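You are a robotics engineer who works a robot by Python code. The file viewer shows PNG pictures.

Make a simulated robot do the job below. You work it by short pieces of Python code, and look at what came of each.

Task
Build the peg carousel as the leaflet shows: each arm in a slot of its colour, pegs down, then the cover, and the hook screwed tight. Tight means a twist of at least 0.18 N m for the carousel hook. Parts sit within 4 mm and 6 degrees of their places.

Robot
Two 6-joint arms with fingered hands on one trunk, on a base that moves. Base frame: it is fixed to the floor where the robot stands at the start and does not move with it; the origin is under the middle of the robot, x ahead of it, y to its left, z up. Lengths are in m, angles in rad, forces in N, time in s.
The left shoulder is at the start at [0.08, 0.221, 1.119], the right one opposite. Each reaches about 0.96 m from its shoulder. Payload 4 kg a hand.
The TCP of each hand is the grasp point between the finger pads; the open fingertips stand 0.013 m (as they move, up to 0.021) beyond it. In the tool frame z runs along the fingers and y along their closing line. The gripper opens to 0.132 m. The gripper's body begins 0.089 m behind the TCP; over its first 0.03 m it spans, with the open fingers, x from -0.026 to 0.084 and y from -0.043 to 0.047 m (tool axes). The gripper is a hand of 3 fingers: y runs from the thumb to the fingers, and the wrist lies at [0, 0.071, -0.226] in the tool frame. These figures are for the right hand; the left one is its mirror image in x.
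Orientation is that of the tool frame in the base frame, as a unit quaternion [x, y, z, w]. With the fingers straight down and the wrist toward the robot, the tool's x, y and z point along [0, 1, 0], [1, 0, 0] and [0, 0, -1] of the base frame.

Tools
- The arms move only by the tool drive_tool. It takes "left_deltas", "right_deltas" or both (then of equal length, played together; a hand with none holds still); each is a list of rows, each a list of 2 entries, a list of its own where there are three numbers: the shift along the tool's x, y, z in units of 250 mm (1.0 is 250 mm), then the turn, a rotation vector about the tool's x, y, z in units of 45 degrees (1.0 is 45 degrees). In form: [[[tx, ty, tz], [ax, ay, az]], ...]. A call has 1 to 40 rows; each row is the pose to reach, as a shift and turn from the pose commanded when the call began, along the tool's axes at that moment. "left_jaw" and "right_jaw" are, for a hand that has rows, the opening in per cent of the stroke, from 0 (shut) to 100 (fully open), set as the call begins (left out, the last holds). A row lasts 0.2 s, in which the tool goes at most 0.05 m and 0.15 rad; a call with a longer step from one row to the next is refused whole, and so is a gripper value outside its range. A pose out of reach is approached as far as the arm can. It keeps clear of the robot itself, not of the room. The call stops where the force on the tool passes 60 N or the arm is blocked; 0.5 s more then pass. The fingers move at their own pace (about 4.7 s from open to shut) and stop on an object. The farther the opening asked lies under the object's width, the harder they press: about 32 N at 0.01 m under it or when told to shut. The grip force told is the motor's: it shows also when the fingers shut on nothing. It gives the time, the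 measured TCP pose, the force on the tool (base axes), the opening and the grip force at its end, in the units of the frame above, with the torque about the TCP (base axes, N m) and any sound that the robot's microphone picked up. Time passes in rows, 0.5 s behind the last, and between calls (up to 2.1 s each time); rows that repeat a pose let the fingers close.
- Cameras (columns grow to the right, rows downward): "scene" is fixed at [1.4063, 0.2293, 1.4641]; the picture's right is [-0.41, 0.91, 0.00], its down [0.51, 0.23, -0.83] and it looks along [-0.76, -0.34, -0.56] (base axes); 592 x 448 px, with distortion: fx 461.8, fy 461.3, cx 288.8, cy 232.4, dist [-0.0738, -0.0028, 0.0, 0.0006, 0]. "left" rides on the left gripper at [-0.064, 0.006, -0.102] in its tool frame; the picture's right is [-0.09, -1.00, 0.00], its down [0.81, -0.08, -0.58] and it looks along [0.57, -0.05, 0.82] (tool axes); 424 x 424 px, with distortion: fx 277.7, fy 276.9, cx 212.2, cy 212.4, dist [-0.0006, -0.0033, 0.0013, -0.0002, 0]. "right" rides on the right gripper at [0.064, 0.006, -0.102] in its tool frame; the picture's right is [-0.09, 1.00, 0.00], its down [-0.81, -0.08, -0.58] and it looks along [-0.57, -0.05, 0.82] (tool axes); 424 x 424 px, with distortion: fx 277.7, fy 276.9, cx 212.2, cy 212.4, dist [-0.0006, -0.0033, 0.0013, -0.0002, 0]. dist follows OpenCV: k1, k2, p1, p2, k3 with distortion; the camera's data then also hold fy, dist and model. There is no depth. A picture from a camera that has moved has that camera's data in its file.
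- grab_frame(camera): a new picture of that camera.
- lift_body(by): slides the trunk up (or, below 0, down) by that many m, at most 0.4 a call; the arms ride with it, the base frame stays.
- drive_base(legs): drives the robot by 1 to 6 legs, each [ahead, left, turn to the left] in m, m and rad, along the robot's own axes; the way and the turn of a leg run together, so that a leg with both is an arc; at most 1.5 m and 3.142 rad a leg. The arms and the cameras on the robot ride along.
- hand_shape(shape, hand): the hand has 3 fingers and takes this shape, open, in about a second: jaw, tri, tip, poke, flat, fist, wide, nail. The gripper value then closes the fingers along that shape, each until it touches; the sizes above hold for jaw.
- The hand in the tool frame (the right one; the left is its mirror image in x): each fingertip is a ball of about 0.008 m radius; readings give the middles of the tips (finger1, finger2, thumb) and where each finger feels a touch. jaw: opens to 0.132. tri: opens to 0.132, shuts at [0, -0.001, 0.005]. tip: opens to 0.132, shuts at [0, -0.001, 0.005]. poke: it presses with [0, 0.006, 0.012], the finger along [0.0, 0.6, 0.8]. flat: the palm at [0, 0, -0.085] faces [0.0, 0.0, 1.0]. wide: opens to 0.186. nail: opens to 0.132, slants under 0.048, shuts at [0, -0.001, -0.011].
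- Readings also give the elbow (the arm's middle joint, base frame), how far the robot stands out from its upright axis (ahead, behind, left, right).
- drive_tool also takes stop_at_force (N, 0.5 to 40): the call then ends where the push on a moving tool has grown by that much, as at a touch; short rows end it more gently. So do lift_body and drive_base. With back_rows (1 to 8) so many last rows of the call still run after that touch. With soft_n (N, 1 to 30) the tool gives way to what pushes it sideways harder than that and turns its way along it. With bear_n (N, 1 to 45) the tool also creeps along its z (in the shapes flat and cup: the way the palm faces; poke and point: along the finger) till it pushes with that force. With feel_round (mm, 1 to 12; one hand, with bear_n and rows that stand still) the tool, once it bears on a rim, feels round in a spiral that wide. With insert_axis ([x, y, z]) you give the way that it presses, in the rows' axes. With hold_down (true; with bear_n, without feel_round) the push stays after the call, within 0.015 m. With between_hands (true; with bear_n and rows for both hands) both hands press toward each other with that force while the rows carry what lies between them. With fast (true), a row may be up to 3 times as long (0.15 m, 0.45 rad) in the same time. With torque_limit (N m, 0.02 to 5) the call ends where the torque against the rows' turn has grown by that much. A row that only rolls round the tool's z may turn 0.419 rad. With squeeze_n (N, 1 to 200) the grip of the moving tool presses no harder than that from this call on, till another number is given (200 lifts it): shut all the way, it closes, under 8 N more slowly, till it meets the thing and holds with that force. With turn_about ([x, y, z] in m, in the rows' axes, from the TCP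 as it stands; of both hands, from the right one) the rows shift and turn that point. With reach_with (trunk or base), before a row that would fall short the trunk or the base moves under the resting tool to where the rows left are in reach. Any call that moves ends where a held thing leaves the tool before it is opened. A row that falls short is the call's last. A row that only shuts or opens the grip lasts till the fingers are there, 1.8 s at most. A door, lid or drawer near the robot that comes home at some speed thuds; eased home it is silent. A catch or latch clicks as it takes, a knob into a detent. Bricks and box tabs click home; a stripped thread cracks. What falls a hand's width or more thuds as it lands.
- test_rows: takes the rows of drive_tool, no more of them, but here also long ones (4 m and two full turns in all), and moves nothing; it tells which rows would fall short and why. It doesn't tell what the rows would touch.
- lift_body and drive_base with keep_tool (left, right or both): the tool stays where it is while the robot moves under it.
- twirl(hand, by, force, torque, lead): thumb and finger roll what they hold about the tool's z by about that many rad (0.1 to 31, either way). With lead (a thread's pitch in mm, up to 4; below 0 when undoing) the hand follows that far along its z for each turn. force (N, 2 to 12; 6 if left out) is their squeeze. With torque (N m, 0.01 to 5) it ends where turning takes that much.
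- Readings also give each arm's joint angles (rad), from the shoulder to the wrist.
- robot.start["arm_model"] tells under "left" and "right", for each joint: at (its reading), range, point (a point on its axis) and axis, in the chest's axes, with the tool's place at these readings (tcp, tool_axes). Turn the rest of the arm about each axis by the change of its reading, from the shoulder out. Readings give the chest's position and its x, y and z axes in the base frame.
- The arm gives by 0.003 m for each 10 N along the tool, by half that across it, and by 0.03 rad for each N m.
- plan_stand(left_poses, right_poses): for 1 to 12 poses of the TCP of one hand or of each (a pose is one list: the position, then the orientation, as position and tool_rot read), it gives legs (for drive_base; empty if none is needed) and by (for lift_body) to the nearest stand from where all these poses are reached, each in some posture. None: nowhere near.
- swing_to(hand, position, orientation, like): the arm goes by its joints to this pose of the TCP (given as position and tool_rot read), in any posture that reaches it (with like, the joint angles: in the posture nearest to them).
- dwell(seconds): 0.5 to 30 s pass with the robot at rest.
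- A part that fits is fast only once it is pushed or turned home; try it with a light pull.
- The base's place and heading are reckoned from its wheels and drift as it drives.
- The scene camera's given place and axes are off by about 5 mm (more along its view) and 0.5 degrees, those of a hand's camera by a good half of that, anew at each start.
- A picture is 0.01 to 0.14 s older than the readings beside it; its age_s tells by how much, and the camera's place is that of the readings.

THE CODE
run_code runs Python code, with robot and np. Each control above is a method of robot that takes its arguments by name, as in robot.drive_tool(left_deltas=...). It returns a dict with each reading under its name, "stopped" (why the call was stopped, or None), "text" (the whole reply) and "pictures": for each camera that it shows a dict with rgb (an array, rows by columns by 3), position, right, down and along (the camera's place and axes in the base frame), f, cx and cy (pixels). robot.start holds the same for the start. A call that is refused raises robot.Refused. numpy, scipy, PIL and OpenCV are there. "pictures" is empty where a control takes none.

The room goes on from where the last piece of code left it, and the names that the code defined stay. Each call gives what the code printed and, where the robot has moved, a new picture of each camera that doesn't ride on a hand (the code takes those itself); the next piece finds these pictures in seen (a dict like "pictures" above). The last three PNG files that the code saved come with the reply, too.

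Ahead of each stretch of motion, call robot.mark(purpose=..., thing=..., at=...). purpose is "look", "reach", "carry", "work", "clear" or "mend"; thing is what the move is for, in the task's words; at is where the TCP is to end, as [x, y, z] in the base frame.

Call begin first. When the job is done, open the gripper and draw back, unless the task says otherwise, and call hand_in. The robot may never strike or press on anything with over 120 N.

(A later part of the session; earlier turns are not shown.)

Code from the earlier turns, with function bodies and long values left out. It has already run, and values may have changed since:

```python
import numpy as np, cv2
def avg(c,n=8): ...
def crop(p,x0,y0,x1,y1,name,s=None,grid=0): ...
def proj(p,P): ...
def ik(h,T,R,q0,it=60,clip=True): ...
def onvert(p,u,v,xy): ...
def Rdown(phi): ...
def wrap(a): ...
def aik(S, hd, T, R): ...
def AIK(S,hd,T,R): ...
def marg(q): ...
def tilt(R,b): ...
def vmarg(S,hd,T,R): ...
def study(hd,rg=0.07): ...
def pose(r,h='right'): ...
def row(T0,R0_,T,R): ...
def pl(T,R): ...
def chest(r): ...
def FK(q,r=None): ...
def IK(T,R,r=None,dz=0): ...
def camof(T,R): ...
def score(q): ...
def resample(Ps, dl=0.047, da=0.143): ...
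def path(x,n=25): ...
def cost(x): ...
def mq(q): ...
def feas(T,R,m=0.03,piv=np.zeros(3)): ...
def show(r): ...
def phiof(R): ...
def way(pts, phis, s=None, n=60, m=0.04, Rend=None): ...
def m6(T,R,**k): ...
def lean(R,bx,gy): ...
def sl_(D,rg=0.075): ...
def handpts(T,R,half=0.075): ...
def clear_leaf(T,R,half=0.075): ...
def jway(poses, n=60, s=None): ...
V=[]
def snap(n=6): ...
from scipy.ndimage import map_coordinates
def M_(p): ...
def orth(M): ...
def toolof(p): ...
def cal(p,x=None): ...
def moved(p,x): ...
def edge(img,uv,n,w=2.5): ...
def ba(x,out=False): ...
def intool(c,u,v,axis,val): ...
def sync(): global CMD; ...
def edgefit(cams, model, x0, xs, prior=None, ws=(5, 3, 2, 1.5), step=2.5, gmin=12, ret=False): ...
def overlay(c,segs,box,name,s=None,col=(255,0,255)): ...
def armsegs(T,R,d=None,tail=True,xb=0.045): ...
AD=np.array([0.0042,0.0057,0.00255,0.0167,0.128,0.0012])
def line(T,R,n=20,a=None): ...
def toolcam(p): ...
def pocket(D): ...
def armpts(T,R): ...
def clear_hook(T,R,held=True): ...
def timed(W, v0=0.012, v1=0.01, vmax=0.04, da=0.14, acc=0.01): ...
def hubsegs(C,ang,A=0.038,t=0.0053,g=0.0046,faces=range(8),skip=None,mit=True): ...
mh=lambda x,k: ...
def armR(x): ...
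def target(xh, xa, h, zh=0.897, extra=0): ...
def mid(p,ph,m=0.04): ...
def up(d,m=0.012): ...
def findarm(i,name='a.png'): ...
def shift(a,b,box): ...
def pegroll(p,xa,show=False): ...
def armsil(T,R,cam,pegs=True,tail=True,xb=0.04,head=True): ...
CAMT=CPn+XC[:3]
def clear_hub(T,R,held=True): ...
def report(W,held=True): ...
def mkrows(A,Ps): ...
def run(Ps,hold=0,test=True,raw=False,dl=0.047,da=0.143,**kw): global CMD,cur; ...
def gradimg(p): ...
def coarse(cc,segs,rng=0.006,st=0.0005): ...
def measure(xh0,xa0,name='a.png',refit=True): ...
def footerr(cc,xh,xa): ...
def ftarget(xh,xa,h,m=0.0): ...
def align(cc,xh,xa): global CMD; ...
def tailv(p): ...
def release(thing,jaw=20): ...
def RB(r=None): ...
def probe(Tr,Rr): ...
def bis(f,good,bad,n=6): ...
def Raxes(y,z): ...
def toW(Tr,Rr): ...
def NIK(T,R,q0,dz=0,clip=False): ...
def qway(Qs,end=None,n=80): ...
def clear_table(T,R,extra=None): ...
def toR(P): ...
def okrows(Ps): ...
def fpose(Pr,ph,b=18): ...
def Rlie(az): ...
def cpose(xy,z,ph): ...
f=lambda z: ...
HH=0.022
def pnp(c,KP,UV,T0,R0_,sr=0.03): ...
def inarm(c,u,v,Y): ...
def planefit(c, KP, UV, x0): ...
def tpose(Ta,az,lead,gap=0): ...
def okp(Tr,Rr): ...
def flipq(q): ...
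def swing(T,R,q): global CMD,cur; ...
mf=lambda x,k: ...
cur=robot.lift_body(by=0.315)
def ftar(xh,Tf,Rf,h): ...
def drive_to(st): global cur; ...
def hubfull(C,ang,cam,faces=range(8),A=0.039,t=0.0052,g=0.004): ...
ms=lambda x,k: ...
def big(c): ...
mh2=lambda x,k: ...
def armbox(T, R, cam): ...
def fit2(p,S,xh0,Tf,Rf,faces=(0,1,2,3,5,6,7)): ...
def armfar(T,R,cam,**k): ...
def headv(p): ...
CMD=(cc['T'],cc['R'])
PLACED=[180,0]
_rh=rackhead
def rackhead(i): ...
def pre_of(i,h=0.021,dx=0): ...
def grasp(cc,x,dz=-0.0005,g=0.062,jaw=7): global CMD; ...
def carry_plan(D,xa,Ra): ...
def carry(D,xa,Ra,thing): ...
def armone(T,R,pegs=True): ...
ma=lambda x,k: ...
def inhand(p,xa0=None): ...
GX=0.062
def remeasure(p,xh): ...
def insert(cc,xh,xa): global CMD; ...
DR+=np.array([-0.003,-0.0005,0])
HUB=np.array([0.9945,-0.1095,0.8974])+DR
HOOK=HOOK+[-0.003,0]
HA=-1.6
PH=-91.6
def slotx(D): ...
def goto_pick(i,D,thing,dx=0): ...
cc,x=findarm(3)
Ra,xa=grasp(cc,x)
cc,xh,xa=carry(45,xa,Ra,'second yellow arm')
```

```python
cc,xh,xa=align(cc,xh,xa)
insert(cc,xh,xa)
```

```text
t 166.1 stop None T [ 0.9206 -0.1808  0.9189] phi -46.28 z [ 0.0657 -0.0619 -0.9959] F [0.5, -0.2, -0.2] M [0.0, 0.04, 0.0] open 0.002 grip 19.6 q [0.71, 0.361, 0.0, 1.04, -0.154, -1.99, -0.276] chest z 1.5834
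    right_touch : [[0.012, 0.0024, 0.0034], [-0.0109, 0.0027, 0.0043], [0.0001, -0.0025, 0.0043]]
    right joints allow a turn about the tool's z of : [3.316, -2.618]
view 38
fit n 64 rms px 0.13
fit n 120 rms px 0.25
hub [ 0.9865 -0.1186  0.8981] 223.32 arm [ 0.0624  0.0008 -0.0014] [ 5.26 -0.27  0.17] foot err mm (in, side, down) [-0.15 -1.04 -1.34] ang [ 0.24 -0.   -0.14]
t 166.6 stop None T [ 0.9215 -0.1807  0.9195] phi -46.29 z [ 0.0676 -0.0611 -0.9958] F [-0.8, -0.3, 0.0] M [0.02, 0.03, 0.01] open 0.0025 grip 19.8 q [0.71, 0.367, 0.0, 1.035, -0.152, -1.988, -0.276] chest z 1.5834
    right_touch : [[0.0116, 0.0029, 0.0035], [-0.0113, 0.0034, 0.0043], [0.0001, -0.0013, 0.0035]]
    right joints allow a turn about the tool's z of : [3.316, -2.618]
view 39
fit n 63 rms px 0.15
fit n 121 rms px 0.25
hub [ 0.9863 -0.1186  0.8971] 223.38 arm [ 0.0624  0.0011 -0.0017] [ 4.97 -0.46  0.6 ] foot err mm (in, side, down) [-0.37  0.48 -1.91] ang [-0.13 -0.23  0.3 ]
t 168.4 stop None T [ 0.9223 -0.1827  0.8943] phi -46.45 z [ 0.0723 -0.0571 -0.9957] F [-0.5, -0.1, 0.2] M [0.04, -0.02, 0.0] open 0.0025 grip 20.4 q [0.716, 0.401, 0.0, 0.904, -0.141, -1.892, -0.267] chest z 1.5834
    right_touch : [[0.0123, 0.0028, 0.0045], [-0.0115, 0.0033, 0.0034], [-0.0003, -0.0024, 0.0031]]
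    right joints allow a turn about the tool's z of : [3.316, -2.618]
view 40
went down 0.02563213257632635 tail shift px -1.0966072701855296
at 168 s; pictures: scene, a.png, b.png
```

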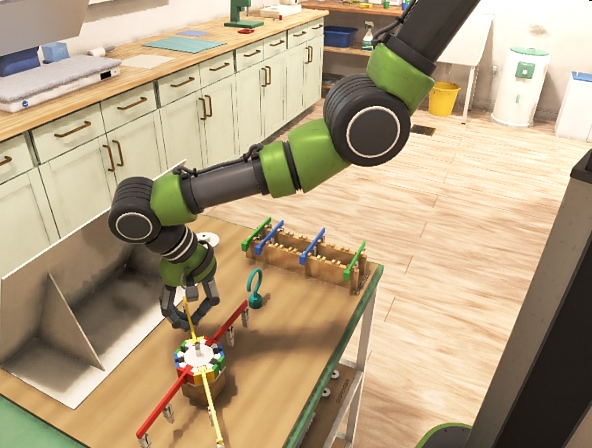

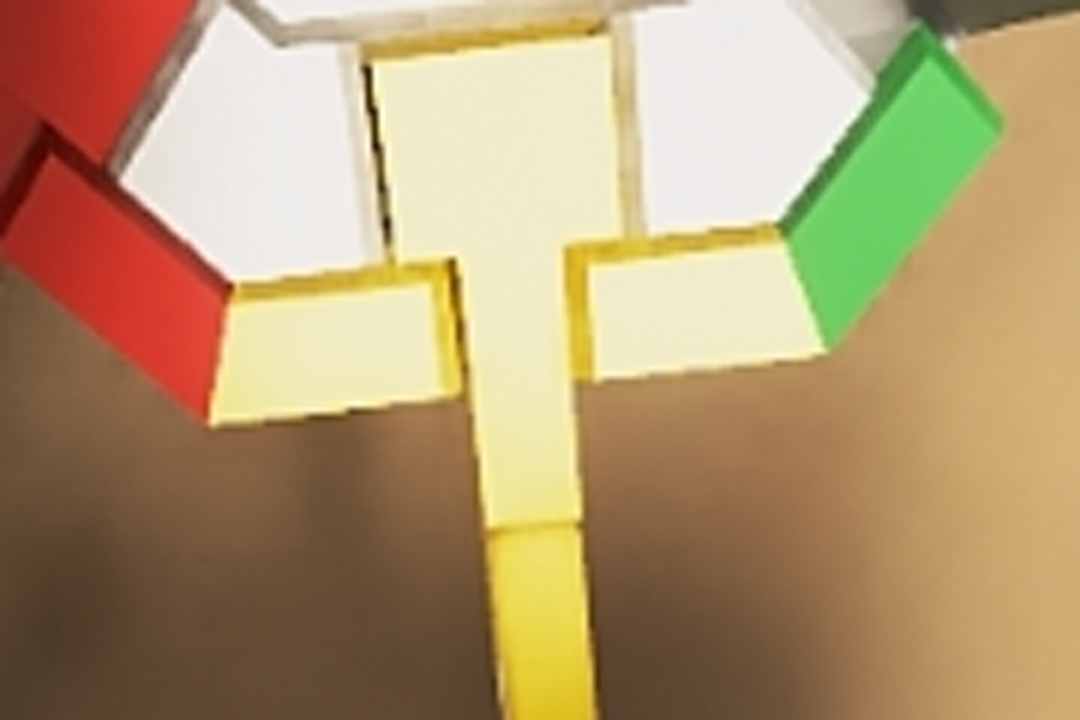

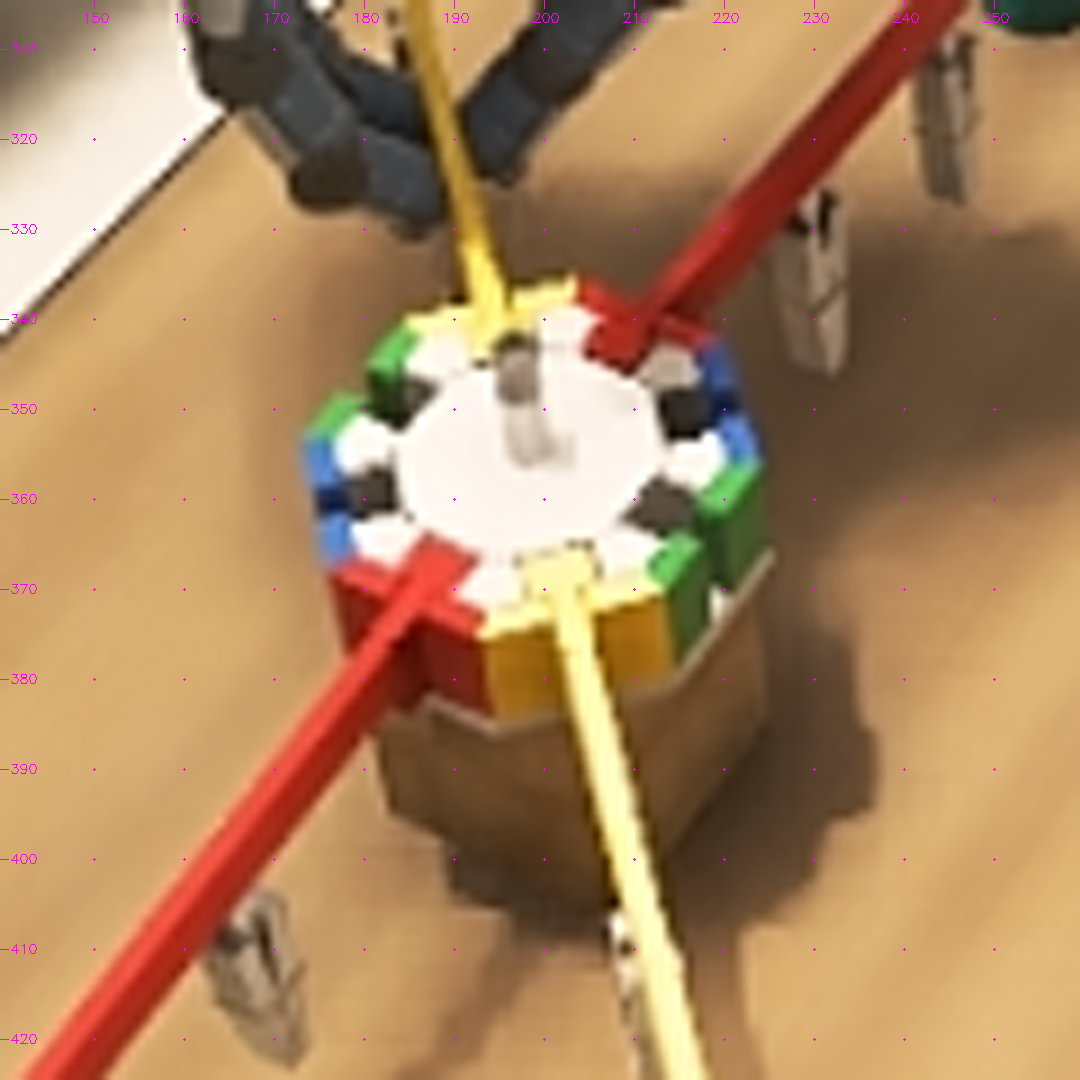

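```python
def align(cc,xh,xa):
    global CMD
    for k in range(3):
        e=footerr(cc,xh,xa)
        if np.abs(e[:2]).max()<0.0012:break
        CMD=(cc['T'],cc['R']);run([ftarget(xh,xa,0.002)],raw=True,stop_at_force=3);cc,xh,xa=measure(xh,xa)
    assert np.abs(footerr(cc,xh,xa)[:2]).max()<0.0012
    return cc,xh,xa
_rh2=_rh
def rackhead(i): return np.array([0.6595+0.001*(i-3),-0.1150+0.0344*(i-3),0.875])
release('second yellow arm');PLACED.append(45)
goto_pick(0,45,'first green arm')
cc,x=findarm(0)
```

```text
t 169.8 stop None T [ 0.9216 -0.1812  0.8937] phi -46.45 z [ 0.0723 -0.0571 -0.9957] F [0.0, 0.6, -0.6] M [-0.01, 0.0, -0.03] open 0.0257 grip 0.1 q [0.714, 0.398, 0.0, 0.906, -0.141, -1.892, -0.265] chest z 1.5834
    left_mean force : [-0.2, 0.15, 0.13]
    right_mean force : [0.01, -0.03, 0.02]
    right joints allow a turn about the tool's z of : [3.316, -2.618]
[[0.0116, 0.0212, 0.0049], [-0.0122, 0.0209, 0.0044], [0.0004, -0.0217, 0.0043]]
plan [0.057 0.044 0.016] 10.28502422588801
t 173.0 stop None T [ 0.595  -0.2181  0.903 ] phi -91.49 z [-0.0021 -0.006  -1.    ] F [0.0, -0.6, 0.1] M [0.01, 0.02, -0.06] open 0.026 grip 0.0 q [1.445, 0.469, 0.0, 0.805, -0.136, -1.95, -0.204] chest z 1.5849
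    right joints allow a turn about the tool's z of : [3.142, -2.793]
view 41
fit n 123 rms px 0.31
arm 0 [ 0.6564 -0.2163  0.8765] -91.85 off mm [-0.1  1.9  1.5]
at 173 s; pictures: scene, b.png, a.png
```

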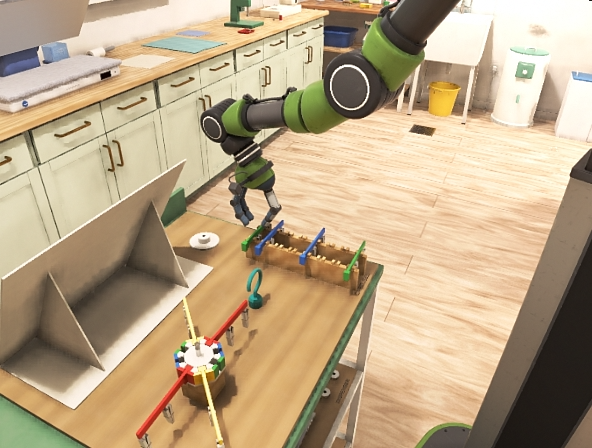

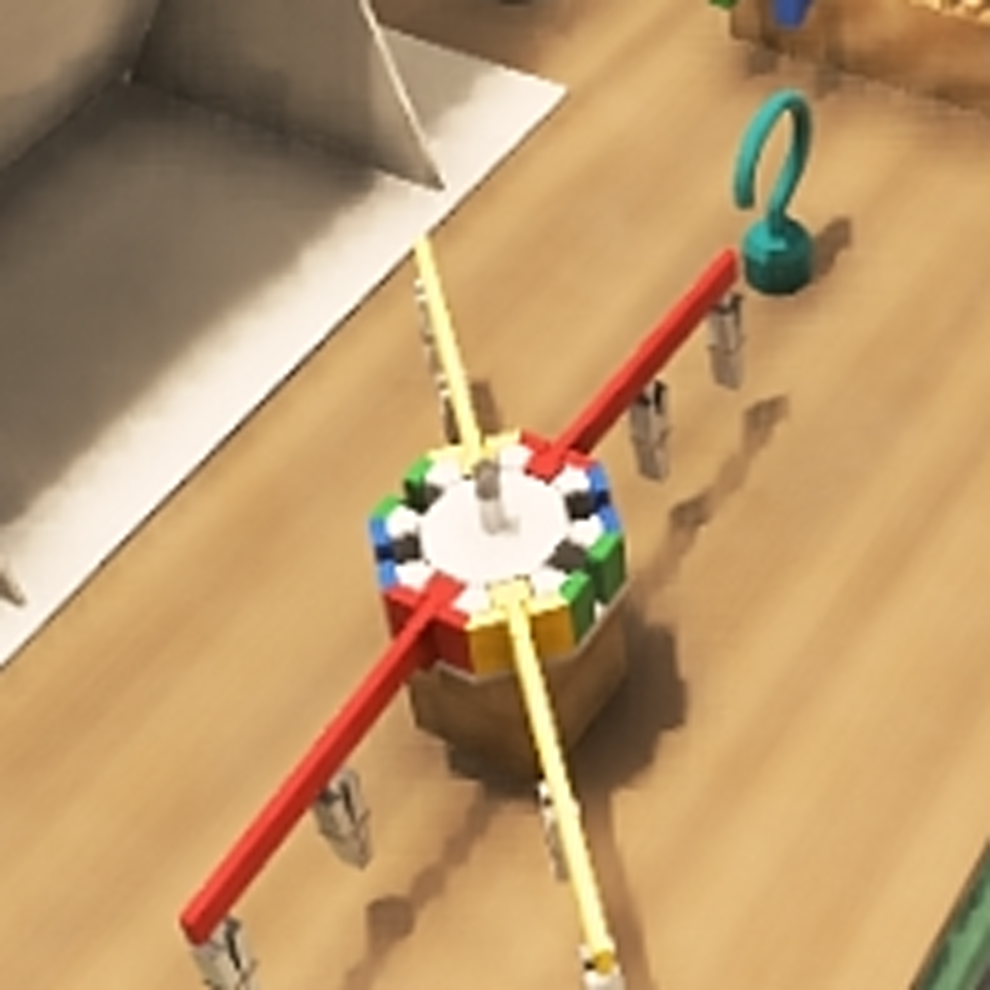

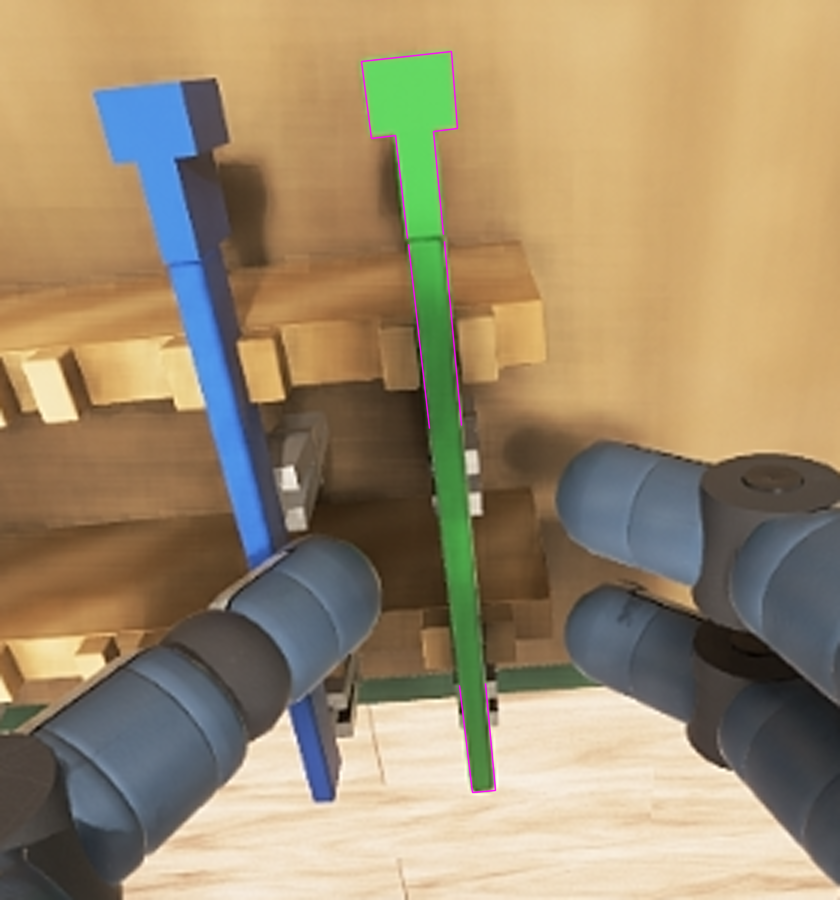

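```python
Ra,xa=grasp(cc,x,dz=-0.001)
cc,xh,xa=carry(90,xa,Ra,'first green arm')
```

```text
t 175.6 stop None T [ 0.593  -0.2162  0.8749] phi -91.49 z [ 0.002 -0.    -1.   ] F [-0.6, -0.7, -0.1] M [0.02, 0.01, 0.0] open 0.0083 grip 0.1 q [1.454, 0.539, 0.0, 0.59, -0.133, -1.813, -0.195] chest z 1.5849
    right joints allow a turn about the tool's z of : [3.142, -2.793]
t 176.7 stop None T [ 0.5931 -0.2157  0.8744] phi -91.6 z [ 0.002 -0.    -1.   ] F [-0.6, 0.6, 0.1] M [0.0, 0.0, -0.01] open 0.0016 grip 20.0 q [1.454, 0.541, 0.0, 0.588, -0.131, -1.813, -0.194] chest z 1.5849
    left_mean force : [-0.08, 0.28, -0.12]
    right_mean force : [0.1, -0.01, 0.04]
    right_touch : [[0.0126, 0.003, 0.0053], [-0.0115, 0.0028, 0.004], [-0.0002, -0.0019, 0.0037]]
    right joints allow a turn about the tool's z of : [3.142, -2.793]
[[0.0117, 0.0089, 0.0049], [-0.0122, 0.0092, 0.0048], [0.0004, -0.0081, 0.0034]]
view 42
fit n 85 rms px 0.29
[0.0636 0.0004 0.0006] [ 6.1824 -1.2548  0.0075]
plan [0.051 0.066 0.013] 15.6 (0.045, 0.985, 0, 0.35)
t 181.1 stop None T [ 0.9815 -0.2118  0.9225] phi -1.54 z [ 0.1104  0.0212 -0.9937] F [1.0, -0.2, -0.6] M [0.02, -0.01, 0.02] open 0.0015 grip 20.1 q [0.595, 0.508, 0.0, 0.824, -0.449, -1.712, -0.906] chest z 1.5851
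    right_touch : [[0.0109, 0.0026, 0.005], [-0.0117, 0.0036, 0.0044], [-0.0003, -0.0026, 0.0044]]
    right joints allow a turn about the tool's z of : [4.014, -1.92]
view 43
fit n 61 rms px 0.13
fit n 85 rms px 0.26
  pegs say (np.float64(0.07925927107591256), np.float64(-0.25))
fit n 130 rms px 0.35
hub [ 0.9852 -0.1195  0.897 ] 268.43 arm [ 0.0636 -0.0002 -0.0014] [ 0.63 -0.52 -0.54] foot err mm (in, side, down) [-0.11 -0.62 -6.73] ang [-5.6   0.89 -0.64]
at 181 s; pictures: scene, c.png, a.png
```

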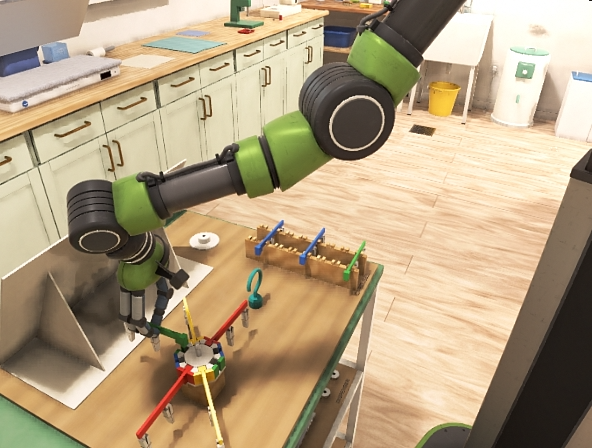

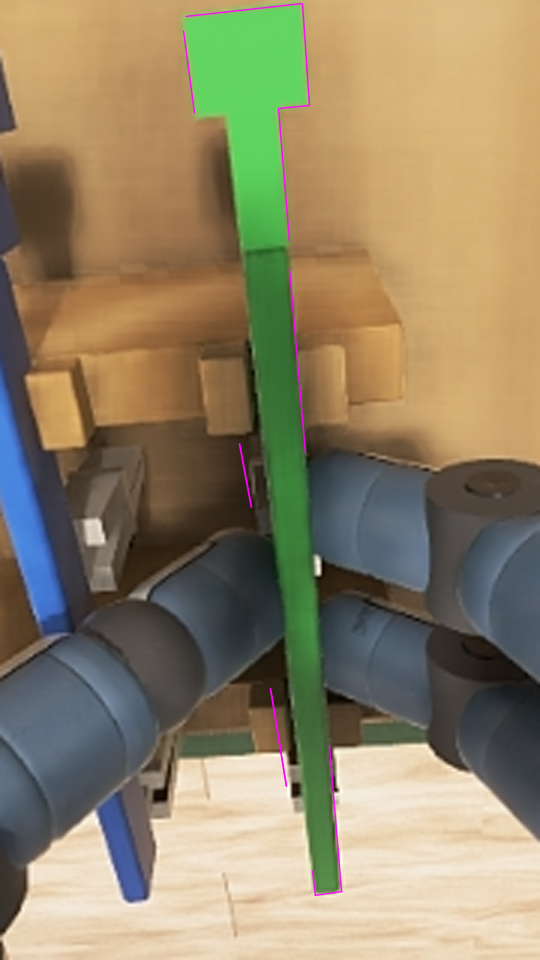

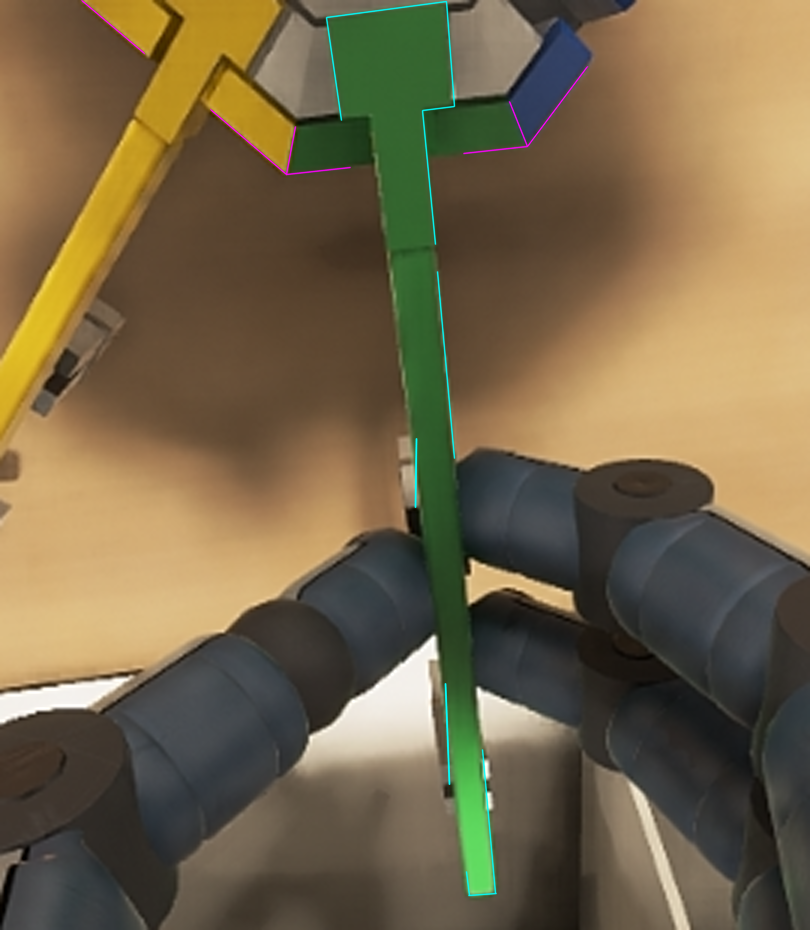

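```python
def pegroll(p,xa,show=False):
    ct=toolcam(p);img=p['rgb'].astype(float);out=[]
    for rho in np.arange(2.25,10.1,0.25):
        x=xa.copy();x[3]=np.radians(rho);Pp=np.array([(-0.1195,-0.0047,z) for z in np.linspace(0.03,0.055,8)]+[(-0.0595,-0.0047,z) for z in np.linspace(0.03,0.055,12)])
        uv=proj(ct,x[:3]+Pp@armR(x).T);g=[np.stack([map_coordinates(img[...,k],[uv[:,1],uv[:,0]+d],order=1) for k in range(3)],1) for d in(-.8,.8)]
        ch=lambda a:(a[:,2]+10)/(a[:,0]+10)
        out.append((np.clip(ch(g[1])-ch(g[0]),-.02,.15).mean(),rho))
    if show:print(np.round(out,3).T)
    o=np.array(out);pk=[i for i in range(1,len(o)-1) if o[i,0]>=o[i-1,0] and o[i,0]>=o[i+1,0]]
    return max(out[i] for i in pk) if pk else max(out)
pegroll(V[-1],xa,True)
xa=remeasure(V[-1],xh)
```

```text
[[ 0.036  0.025  0.015  0.006  0.007  0.019  0.038  0.054  0.059  0.056  0.044  0.029  0.017  0.012  0.011  0.011  0.01   0.008  0.006  0.004  0.003
   0.002  0.001  0.    -0.001 -0.001 -0.002 -0.002 -0.002 -0.001 -0.001  0.   ]
 [ 2.25   2.5    2.75   3.     3.25   3.5    3.75   4.     4.25   4.5    4.75   5.     5.25   5.5    5.75   6.     6.25   6.5    6.75   7.     7.25
   7.5    7.75   8.     8.25   8.5    8.75   9.     9.25   9.5    9.75  10.   ]]
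fit n 85 rms px 0.26
  pegs say (np.float64(0.05860627875618755), np.float64(4.5))
fit n 129 rms px 0.24
[ 0.0636 -0.0002 -0.0014] [ 4.289  -0.5133 -0.5322] [-0.1311 -2.0001 -6.6446]
at 181 s; pictures: c.png
```

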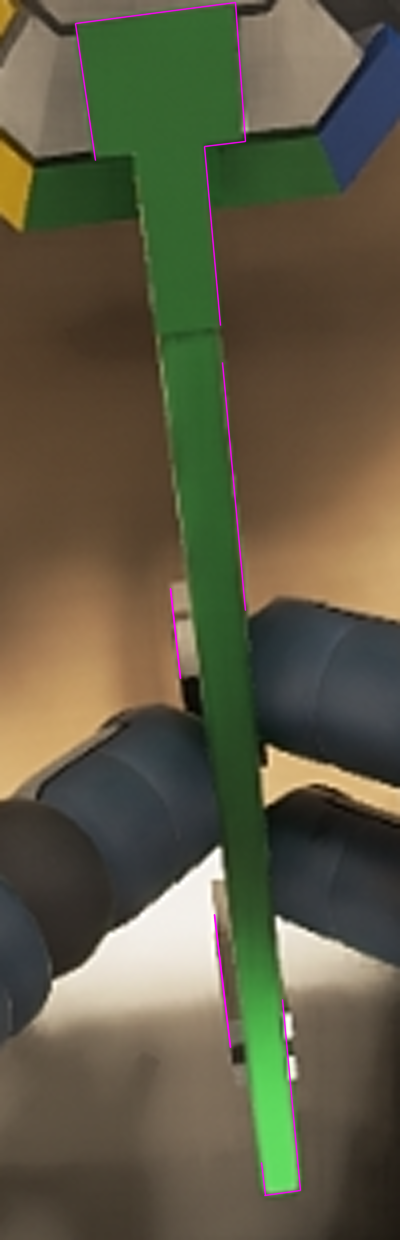

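```python
print(IK(*target(xh,xa,-0.0235,xh[3])))
cc,xh,xa=align(cc,xh,xa)
insert(cc,xh,xa)
```

```text
[ 0.5744  0.6193  0.      0.519  -0.464  -1.5699 -0.7888]
t 182.1 stop None T [ 0.9849 -0.2119  0.9201] phi -1.89 z [ 0.0751  0.0087 -0.9971] F [0.6, -0.2, -0.4] M [0.02, 0.03, -0.01] open 0.0015 grip 20.0 q [0.576, 0.531, 0.0, 0.77, -0.471, -1.71, -0.864] chest z 1.5851
    right_touch : [[0.0105, 0.0025, 0.005], [-0.0117, 0.003, 0.0035], [0.0008, -0.0023, 0.0043]]
    right joints allow a turn about the tool's z of : [4.014, -1.92]
view 44
fit n 63 rms px 0.11
fit n 127 rms px 0.28
hub [ 0.9846 -0.1184  0.8979] 268.41 arm [ 0.0636 -0.0002 -0.0021] [ 4.27 -0.21 -0.58] foot err mm (in, side, down) [ 0.24  0.62 -2.95] ang [ 0.01  0.29 -0.25]
t 184.0 stop None T [ 0.9833 -0.2102  0.8918] phi -2.36 z [ 0.0778  0.0026 -0.997 ] F [-0.8, 1.3, 1.4] M [0.05, 0.01, 0.05] open 0.0015 grip 20.2 q [0.576, 0.6, 0.0, 0.562, -0.463, -1.585, -0.792] chest z 1.5851
    right_touch : [[0.0111, 0.0025, 0.0041], [-0.0117, 0.0037, 0.0045], [0.0007, -0.0023, 0.0037]]
    right joints allow a turn about the tool's z of : [0.175, -1.92]
view 45
went down 0.02795891504920167 tail shift px -3.9566053382100677
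at 184 s; pictures: scene, a.png, b.png
```

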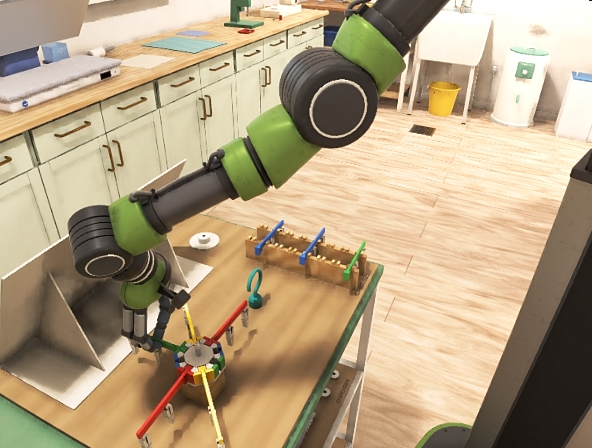

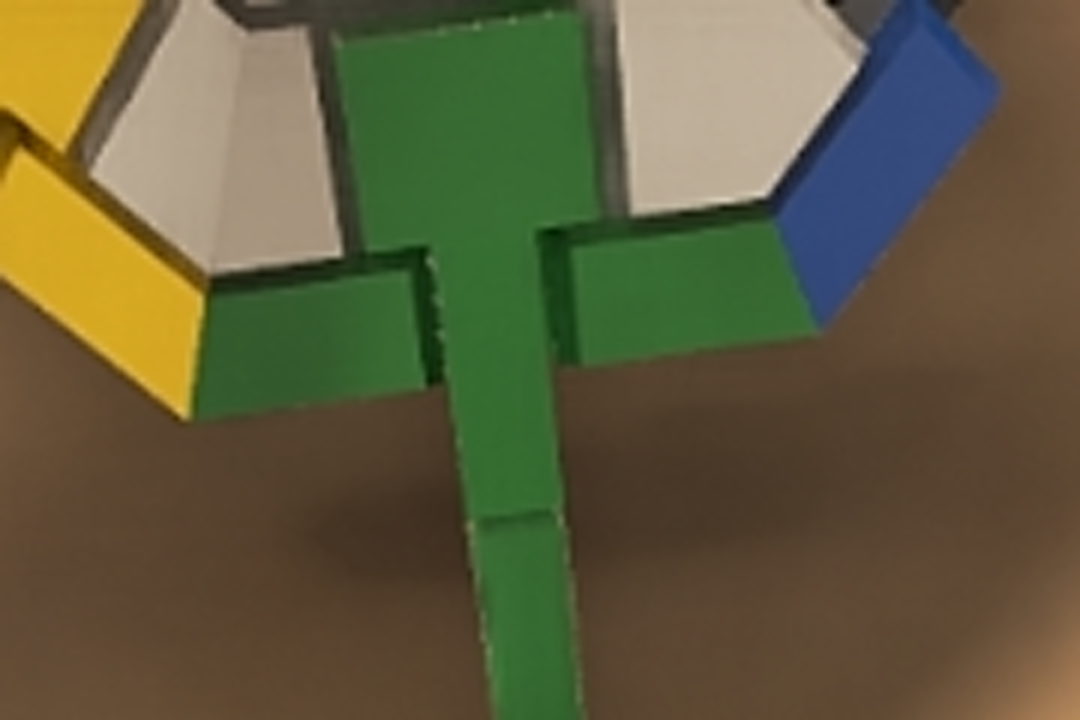

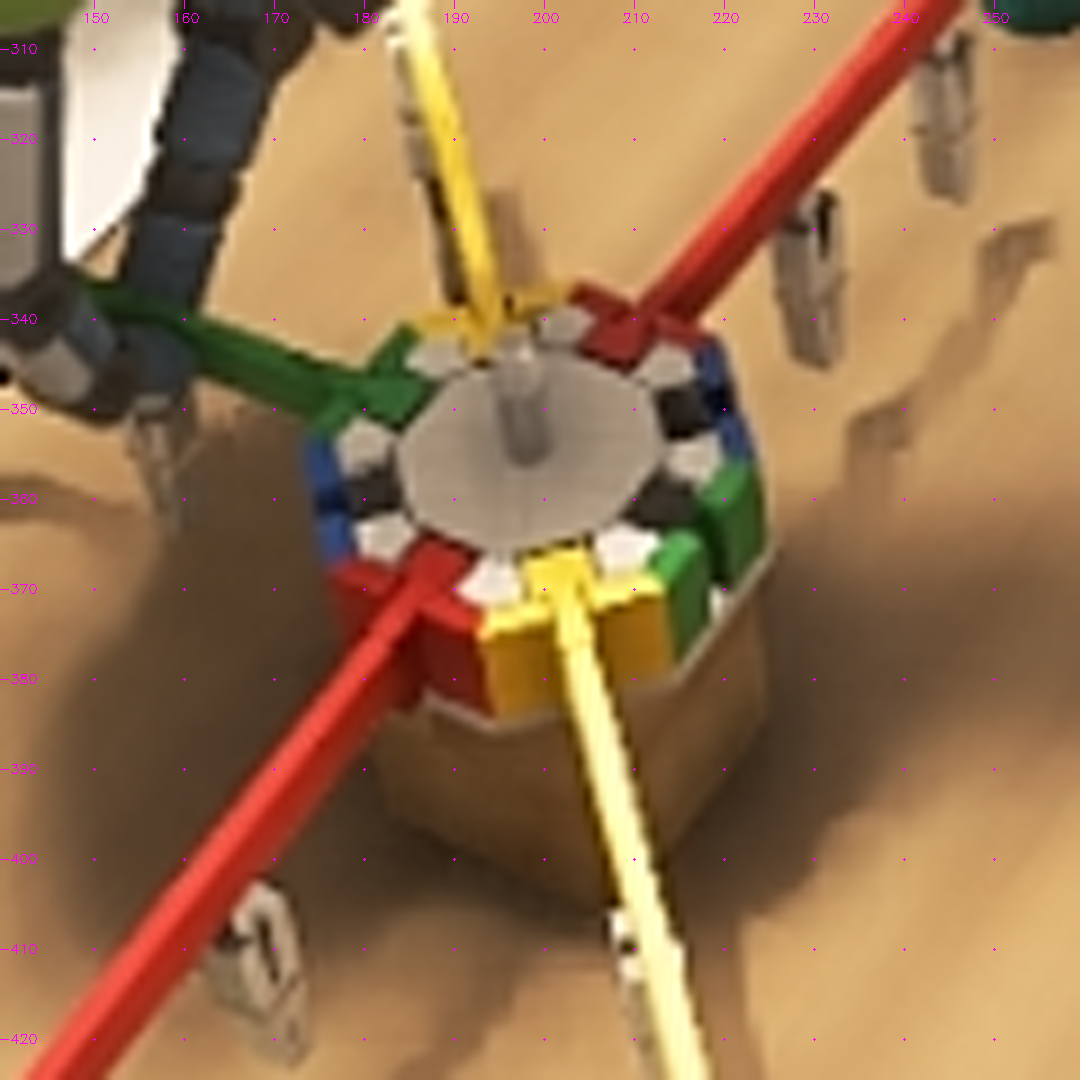

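```python
release('first green arm');PLACED.append(90)
goto_pick(7,90,'second green arm')
cc,x=findarm(7)
```

```text
t 185.4 stop None T [ 0.9825 -0.2125  0.892 ] phi -2.36 z [ 0.0792  0.0012 -0.9969] F [-0.5, 0.3, -0.1] M [0.0, 0.02, -0.01] open 0.0269 grip 0.0 q [0.576, 0.599, 0.0, 0.562, -0.464, -1.583, -0.791] chest z 1.5851
    left_mean force : [0.04, 0.1, 0.25]
    right_mean force : [-0.09, 0.13, 0.65]
    right joints allow a turn about the tool's z of : [0.175, -1.92]
[[0.0121, 0.0211, 0.0051], [-0.0117, 0.0214, 0.004], [0.0, -0.0218, 0.004]]
plan [0.06  0.025 0.016] 13.442701937147795
t 190.0 stop None T [0.602  0.0249 0.9046] phi -91.36 z [-0.0093 -0.1058 -0.9943] F [0.5, 0.0, -0.4] M [-0.02, 0.01, 0.01] open 0.0269 grip 0.0 q [1.642, -0.29, 0.0, 1.742, -0.243, -1.995, -0.435] chest z 1.5837
    right joints allow a turn about the tool's z of : [0.0, -2.269]
view 46
fit n 122 rms px 0.33
arm 7 [0.6594 0.0211 0.8751] -90.97 off mm [-4.1 -1.5  0.1]
at 190 s; pictures: scene, b.png, a.png
```

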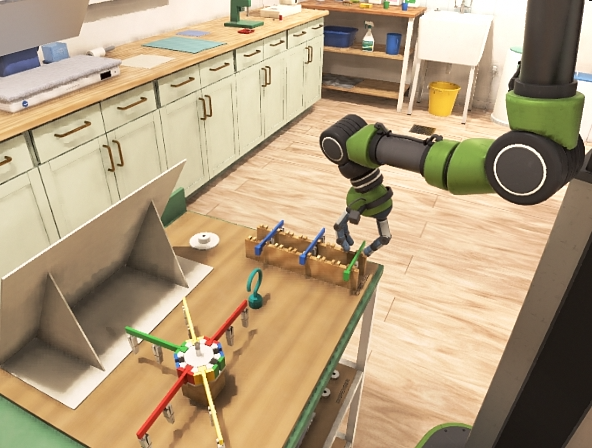

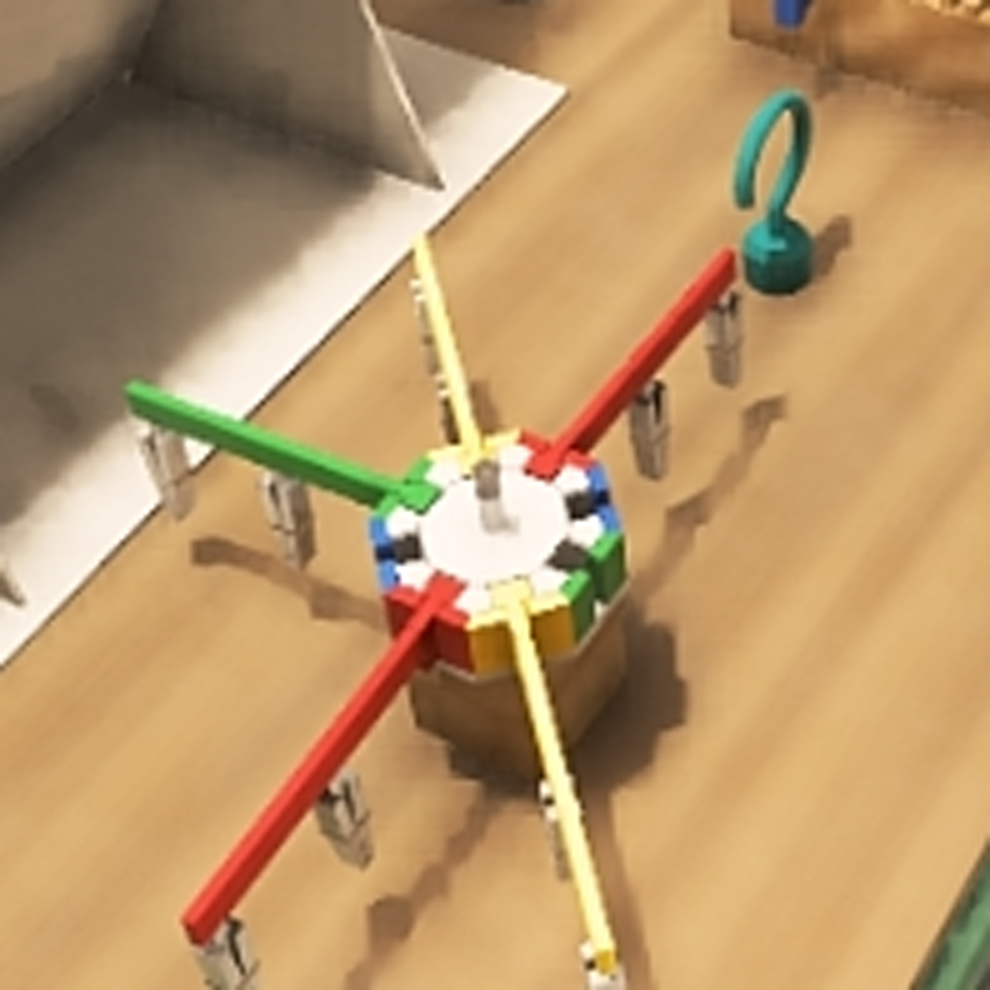

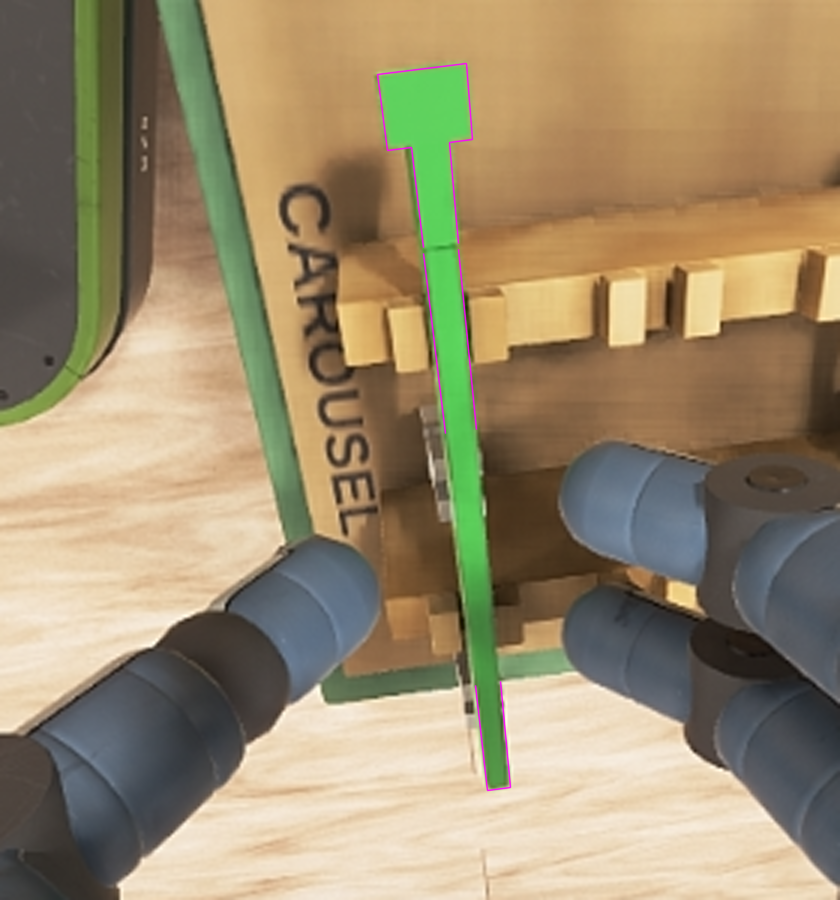

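```python
import inspect
Ra,xa=grasp(cc,x,g=0.0612)
```

```text
t 191.9 stop None T [0.5993 0.0226 0.8737] phi -91.03 z [ 0.0038 -0.024  -0.9997] F [-1.2, 0.2, 0.7] M [-0.01, 0.01, -0.01] open 0.0089 grip 1.0 q [1.627, -0.209, 0.0, 1.571, -0.258, -1.986, -0.421] chest z 1.5837
    right joints allow a turn about the tool's z of : [0.0, -2.443]
t 192.9 stop None T [0.5992 0.0225 0.8736] phi -91.03 z [ 0.0038 -0.024  -0.9997] F [-0.5, 0.3, 0.2] M [0.0, -0.01, -0.01] open 0.0061 grip 20.1 q [1.628, -0.209, 0.0, 1.571, -0.258, -1.986, -0.421] chest z 1.5837
    left_mean force : [-0.02, 0.27, 0.14]
    right_mean force : [0.02, -0.22, 0.09]
    right_touch : [[0.0116, 0.0026, 0.0039], [-0.0111, 0.0029, 0.0043], [-0.0004, -0.0015, 0.0027]]
    right joints allow a turn about the tool's z of : [0.0, -2.443]
[[0.0117, 0.008, 0.0041], [-0.0117, 0.008, 0.0041], [-0.0002, -0.0078, 0.0017]]
view 47
fit n 89 rms px 0.27
[ 0.0615  0.0007 -0.0001] [ 6.2187 -1.6479  0.5361]
at 193 s; pictures: scene, c.png
```

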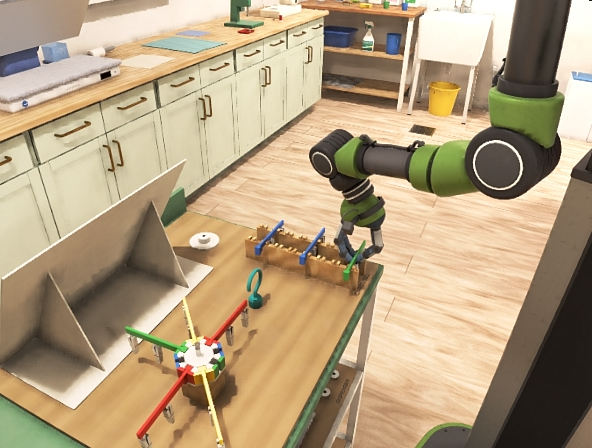

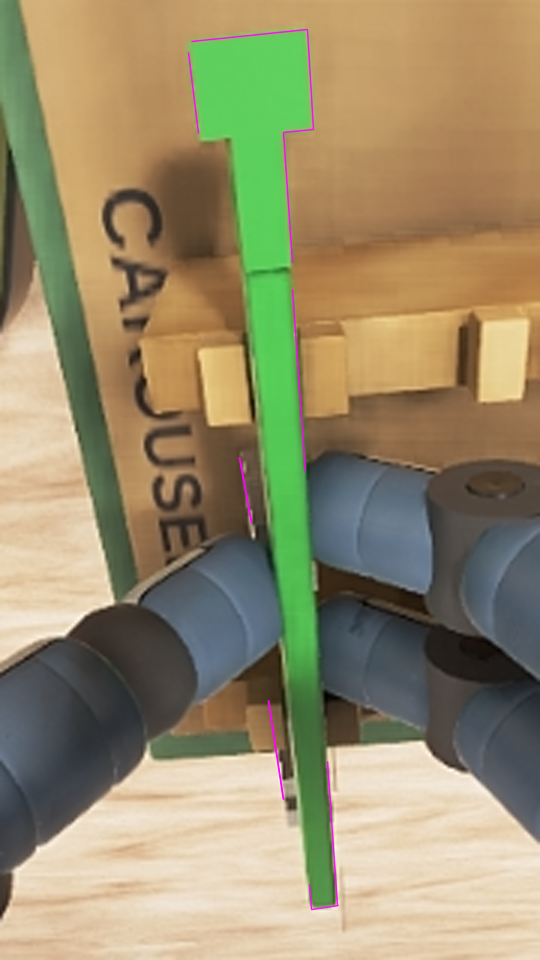

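```python
cc,xh,xa=carry(-90,xa,Ra,'second green arm')
```

```text
plan [0.201 0.032 0.01 ] 16.5 (0.045, 0.985, 0.04, 0.35)
t 197.7 stop None T [ 0.9912 -0.0328  0.9235] phi 178.62 z [-0.1062 -0.0256 -0.994 ] F [1.3, 0.2, -0.3] M [0.01, 0.0, 0.01] open 0.0061 grip 20.5 q [0.459, -0.103, 0.0, 1.637, 0.44, -1.112, 2.234] chest z 1.5844
    right_touch : [[0.0112, 0.0034, 0.0043], [-0.011, 0.0027, 0.0039], [-0.0001, -0.0018, 0.0027]]
    right joints allow a turn about the tool's z of : [0.524, -1.571]
view 48
fit n 71 rms px 0.14
fit n 89 rms px 0.25
  pegs say (np.float64(0.04459883819167236), np.float64(6.0))
fit n 129 rms px 0.22
hub [ 0.988  -0.1225  0.8974] 88.89 arm [0.0615 0.0005 0.    ] [ 5.71 -1.73  0.45] foot err mm (in, side, down) [ 1.75 -1.56 -5.82] ang [-0.32 -0.26  0.65]
at 198 s; pictures: scene, a.png
```

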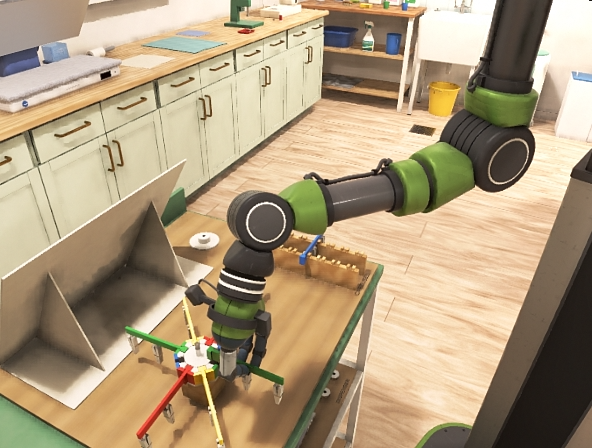

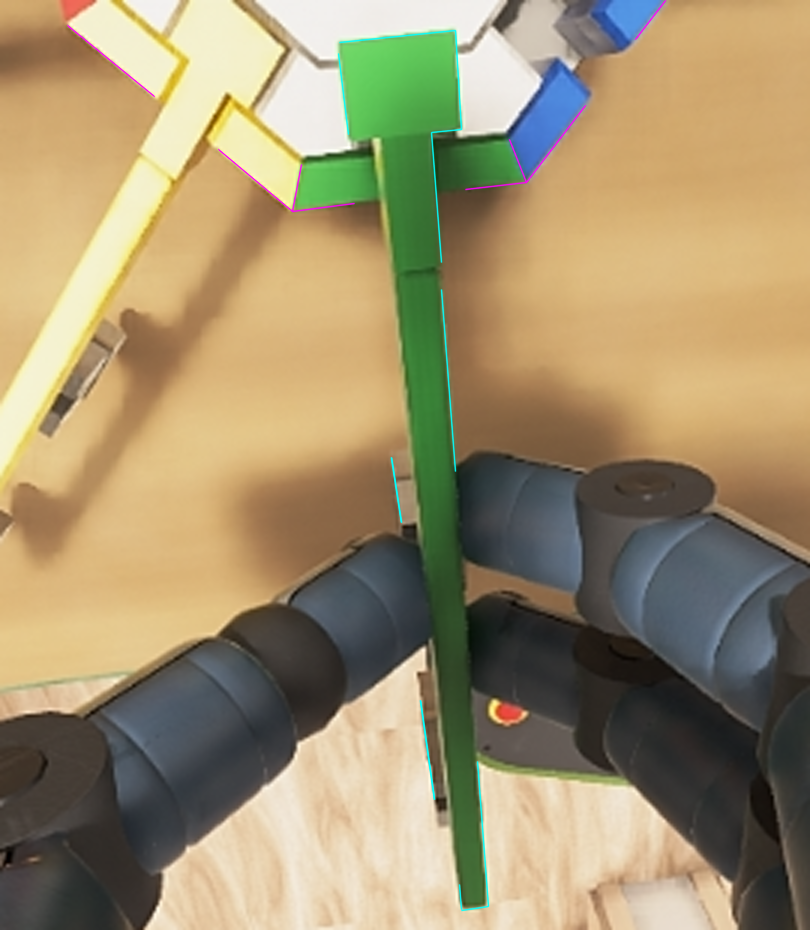

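```python
cc,xh,xa=align(cc,xh,xa)
```

```text
t 198.4 stop None T [ 0.9896 -0.0316  0.9193] phi 179.57 z [-0.1004 -0.035  -0.9943] F [0.8, 0.9, -0.4] M [-0.01, -0.01, -0.01] open 0.0061 grip 19.8 q [0.461, -0.112, 0.0, 1.634, 0.449, -1.103, 2.204] chest z 1.5844
    right_touch : [[0.0125, 0.002, 0.004], [-0.0108, 0.0032, 0.0045], [0.0007, -0.002, 0.0029]]
    right joints allow a turn about the tool's z of : [0.524, -1.571]
view 49
fit n 70 rms px 0.15
fit n 131 rms px 0.24
hub [ 0.9872 -0.122   0.8975] 88.78 arm [0.0615 0.0004 0.    ] [ 5.67 -1.72  0.37] foot err mm (in, side, down) [ 0.11 -0.32 -2.6 ] ang [-0.06  0.28 -0.42]
at 198 s; pictures: scene, a.png
```

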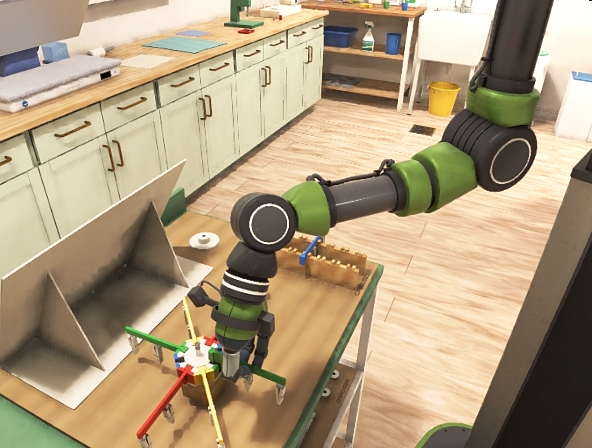

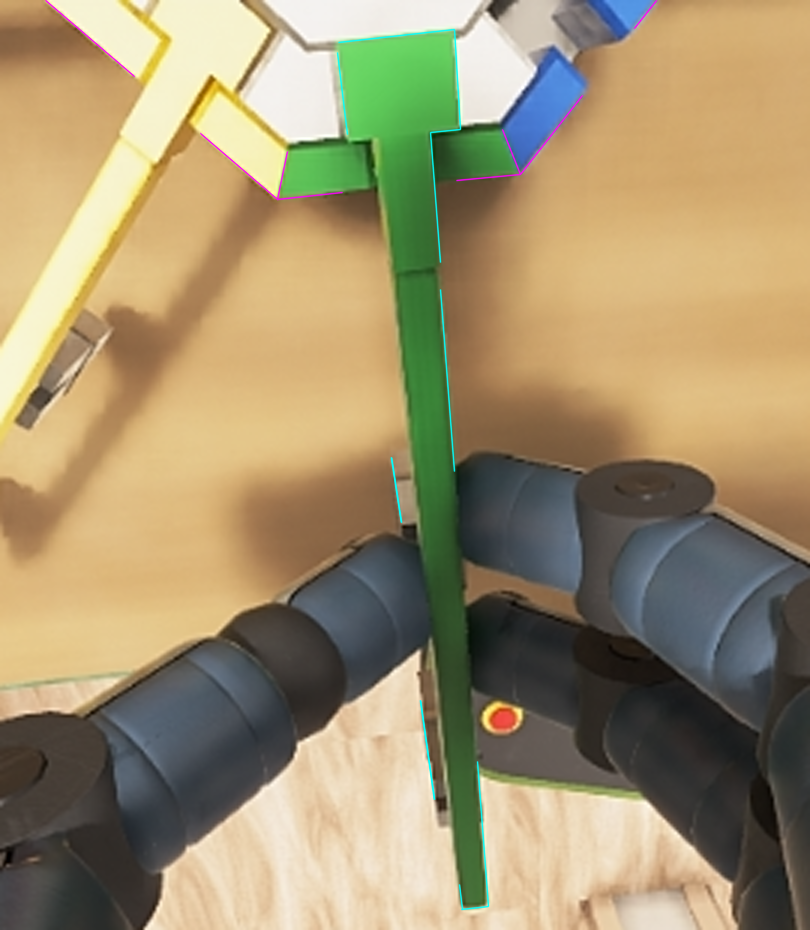

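```python
insert(cc,xh,xa)
```

```text
t 200.3 stop None T [ 0.991  -0.0318  0.8951] phi 179.11 z [-0.0949 -0.029  -0.9951] F [-0.8, 0.1, -0.4] M [0.02, -0.04, 0.02] open 0.0061 grip 20.0 q [0.463, -0.099, 0.0, 1.543, 0.473, -1.03, 2.169] chest z 1.5844
    right_touch : [[0.0116, 0.003, 0.0038], [-0.0115, 0.0027, 0.0044], [-0.0005, -0.0018, 0.0028]]
    right joints allow a turn about the tool's z of : [0.524, -1.745]
view 50
went down 0.026295461635758577 tail shift px -0.0006061565726440676
at 200 s; pictures: scene, a.png, b.png
```

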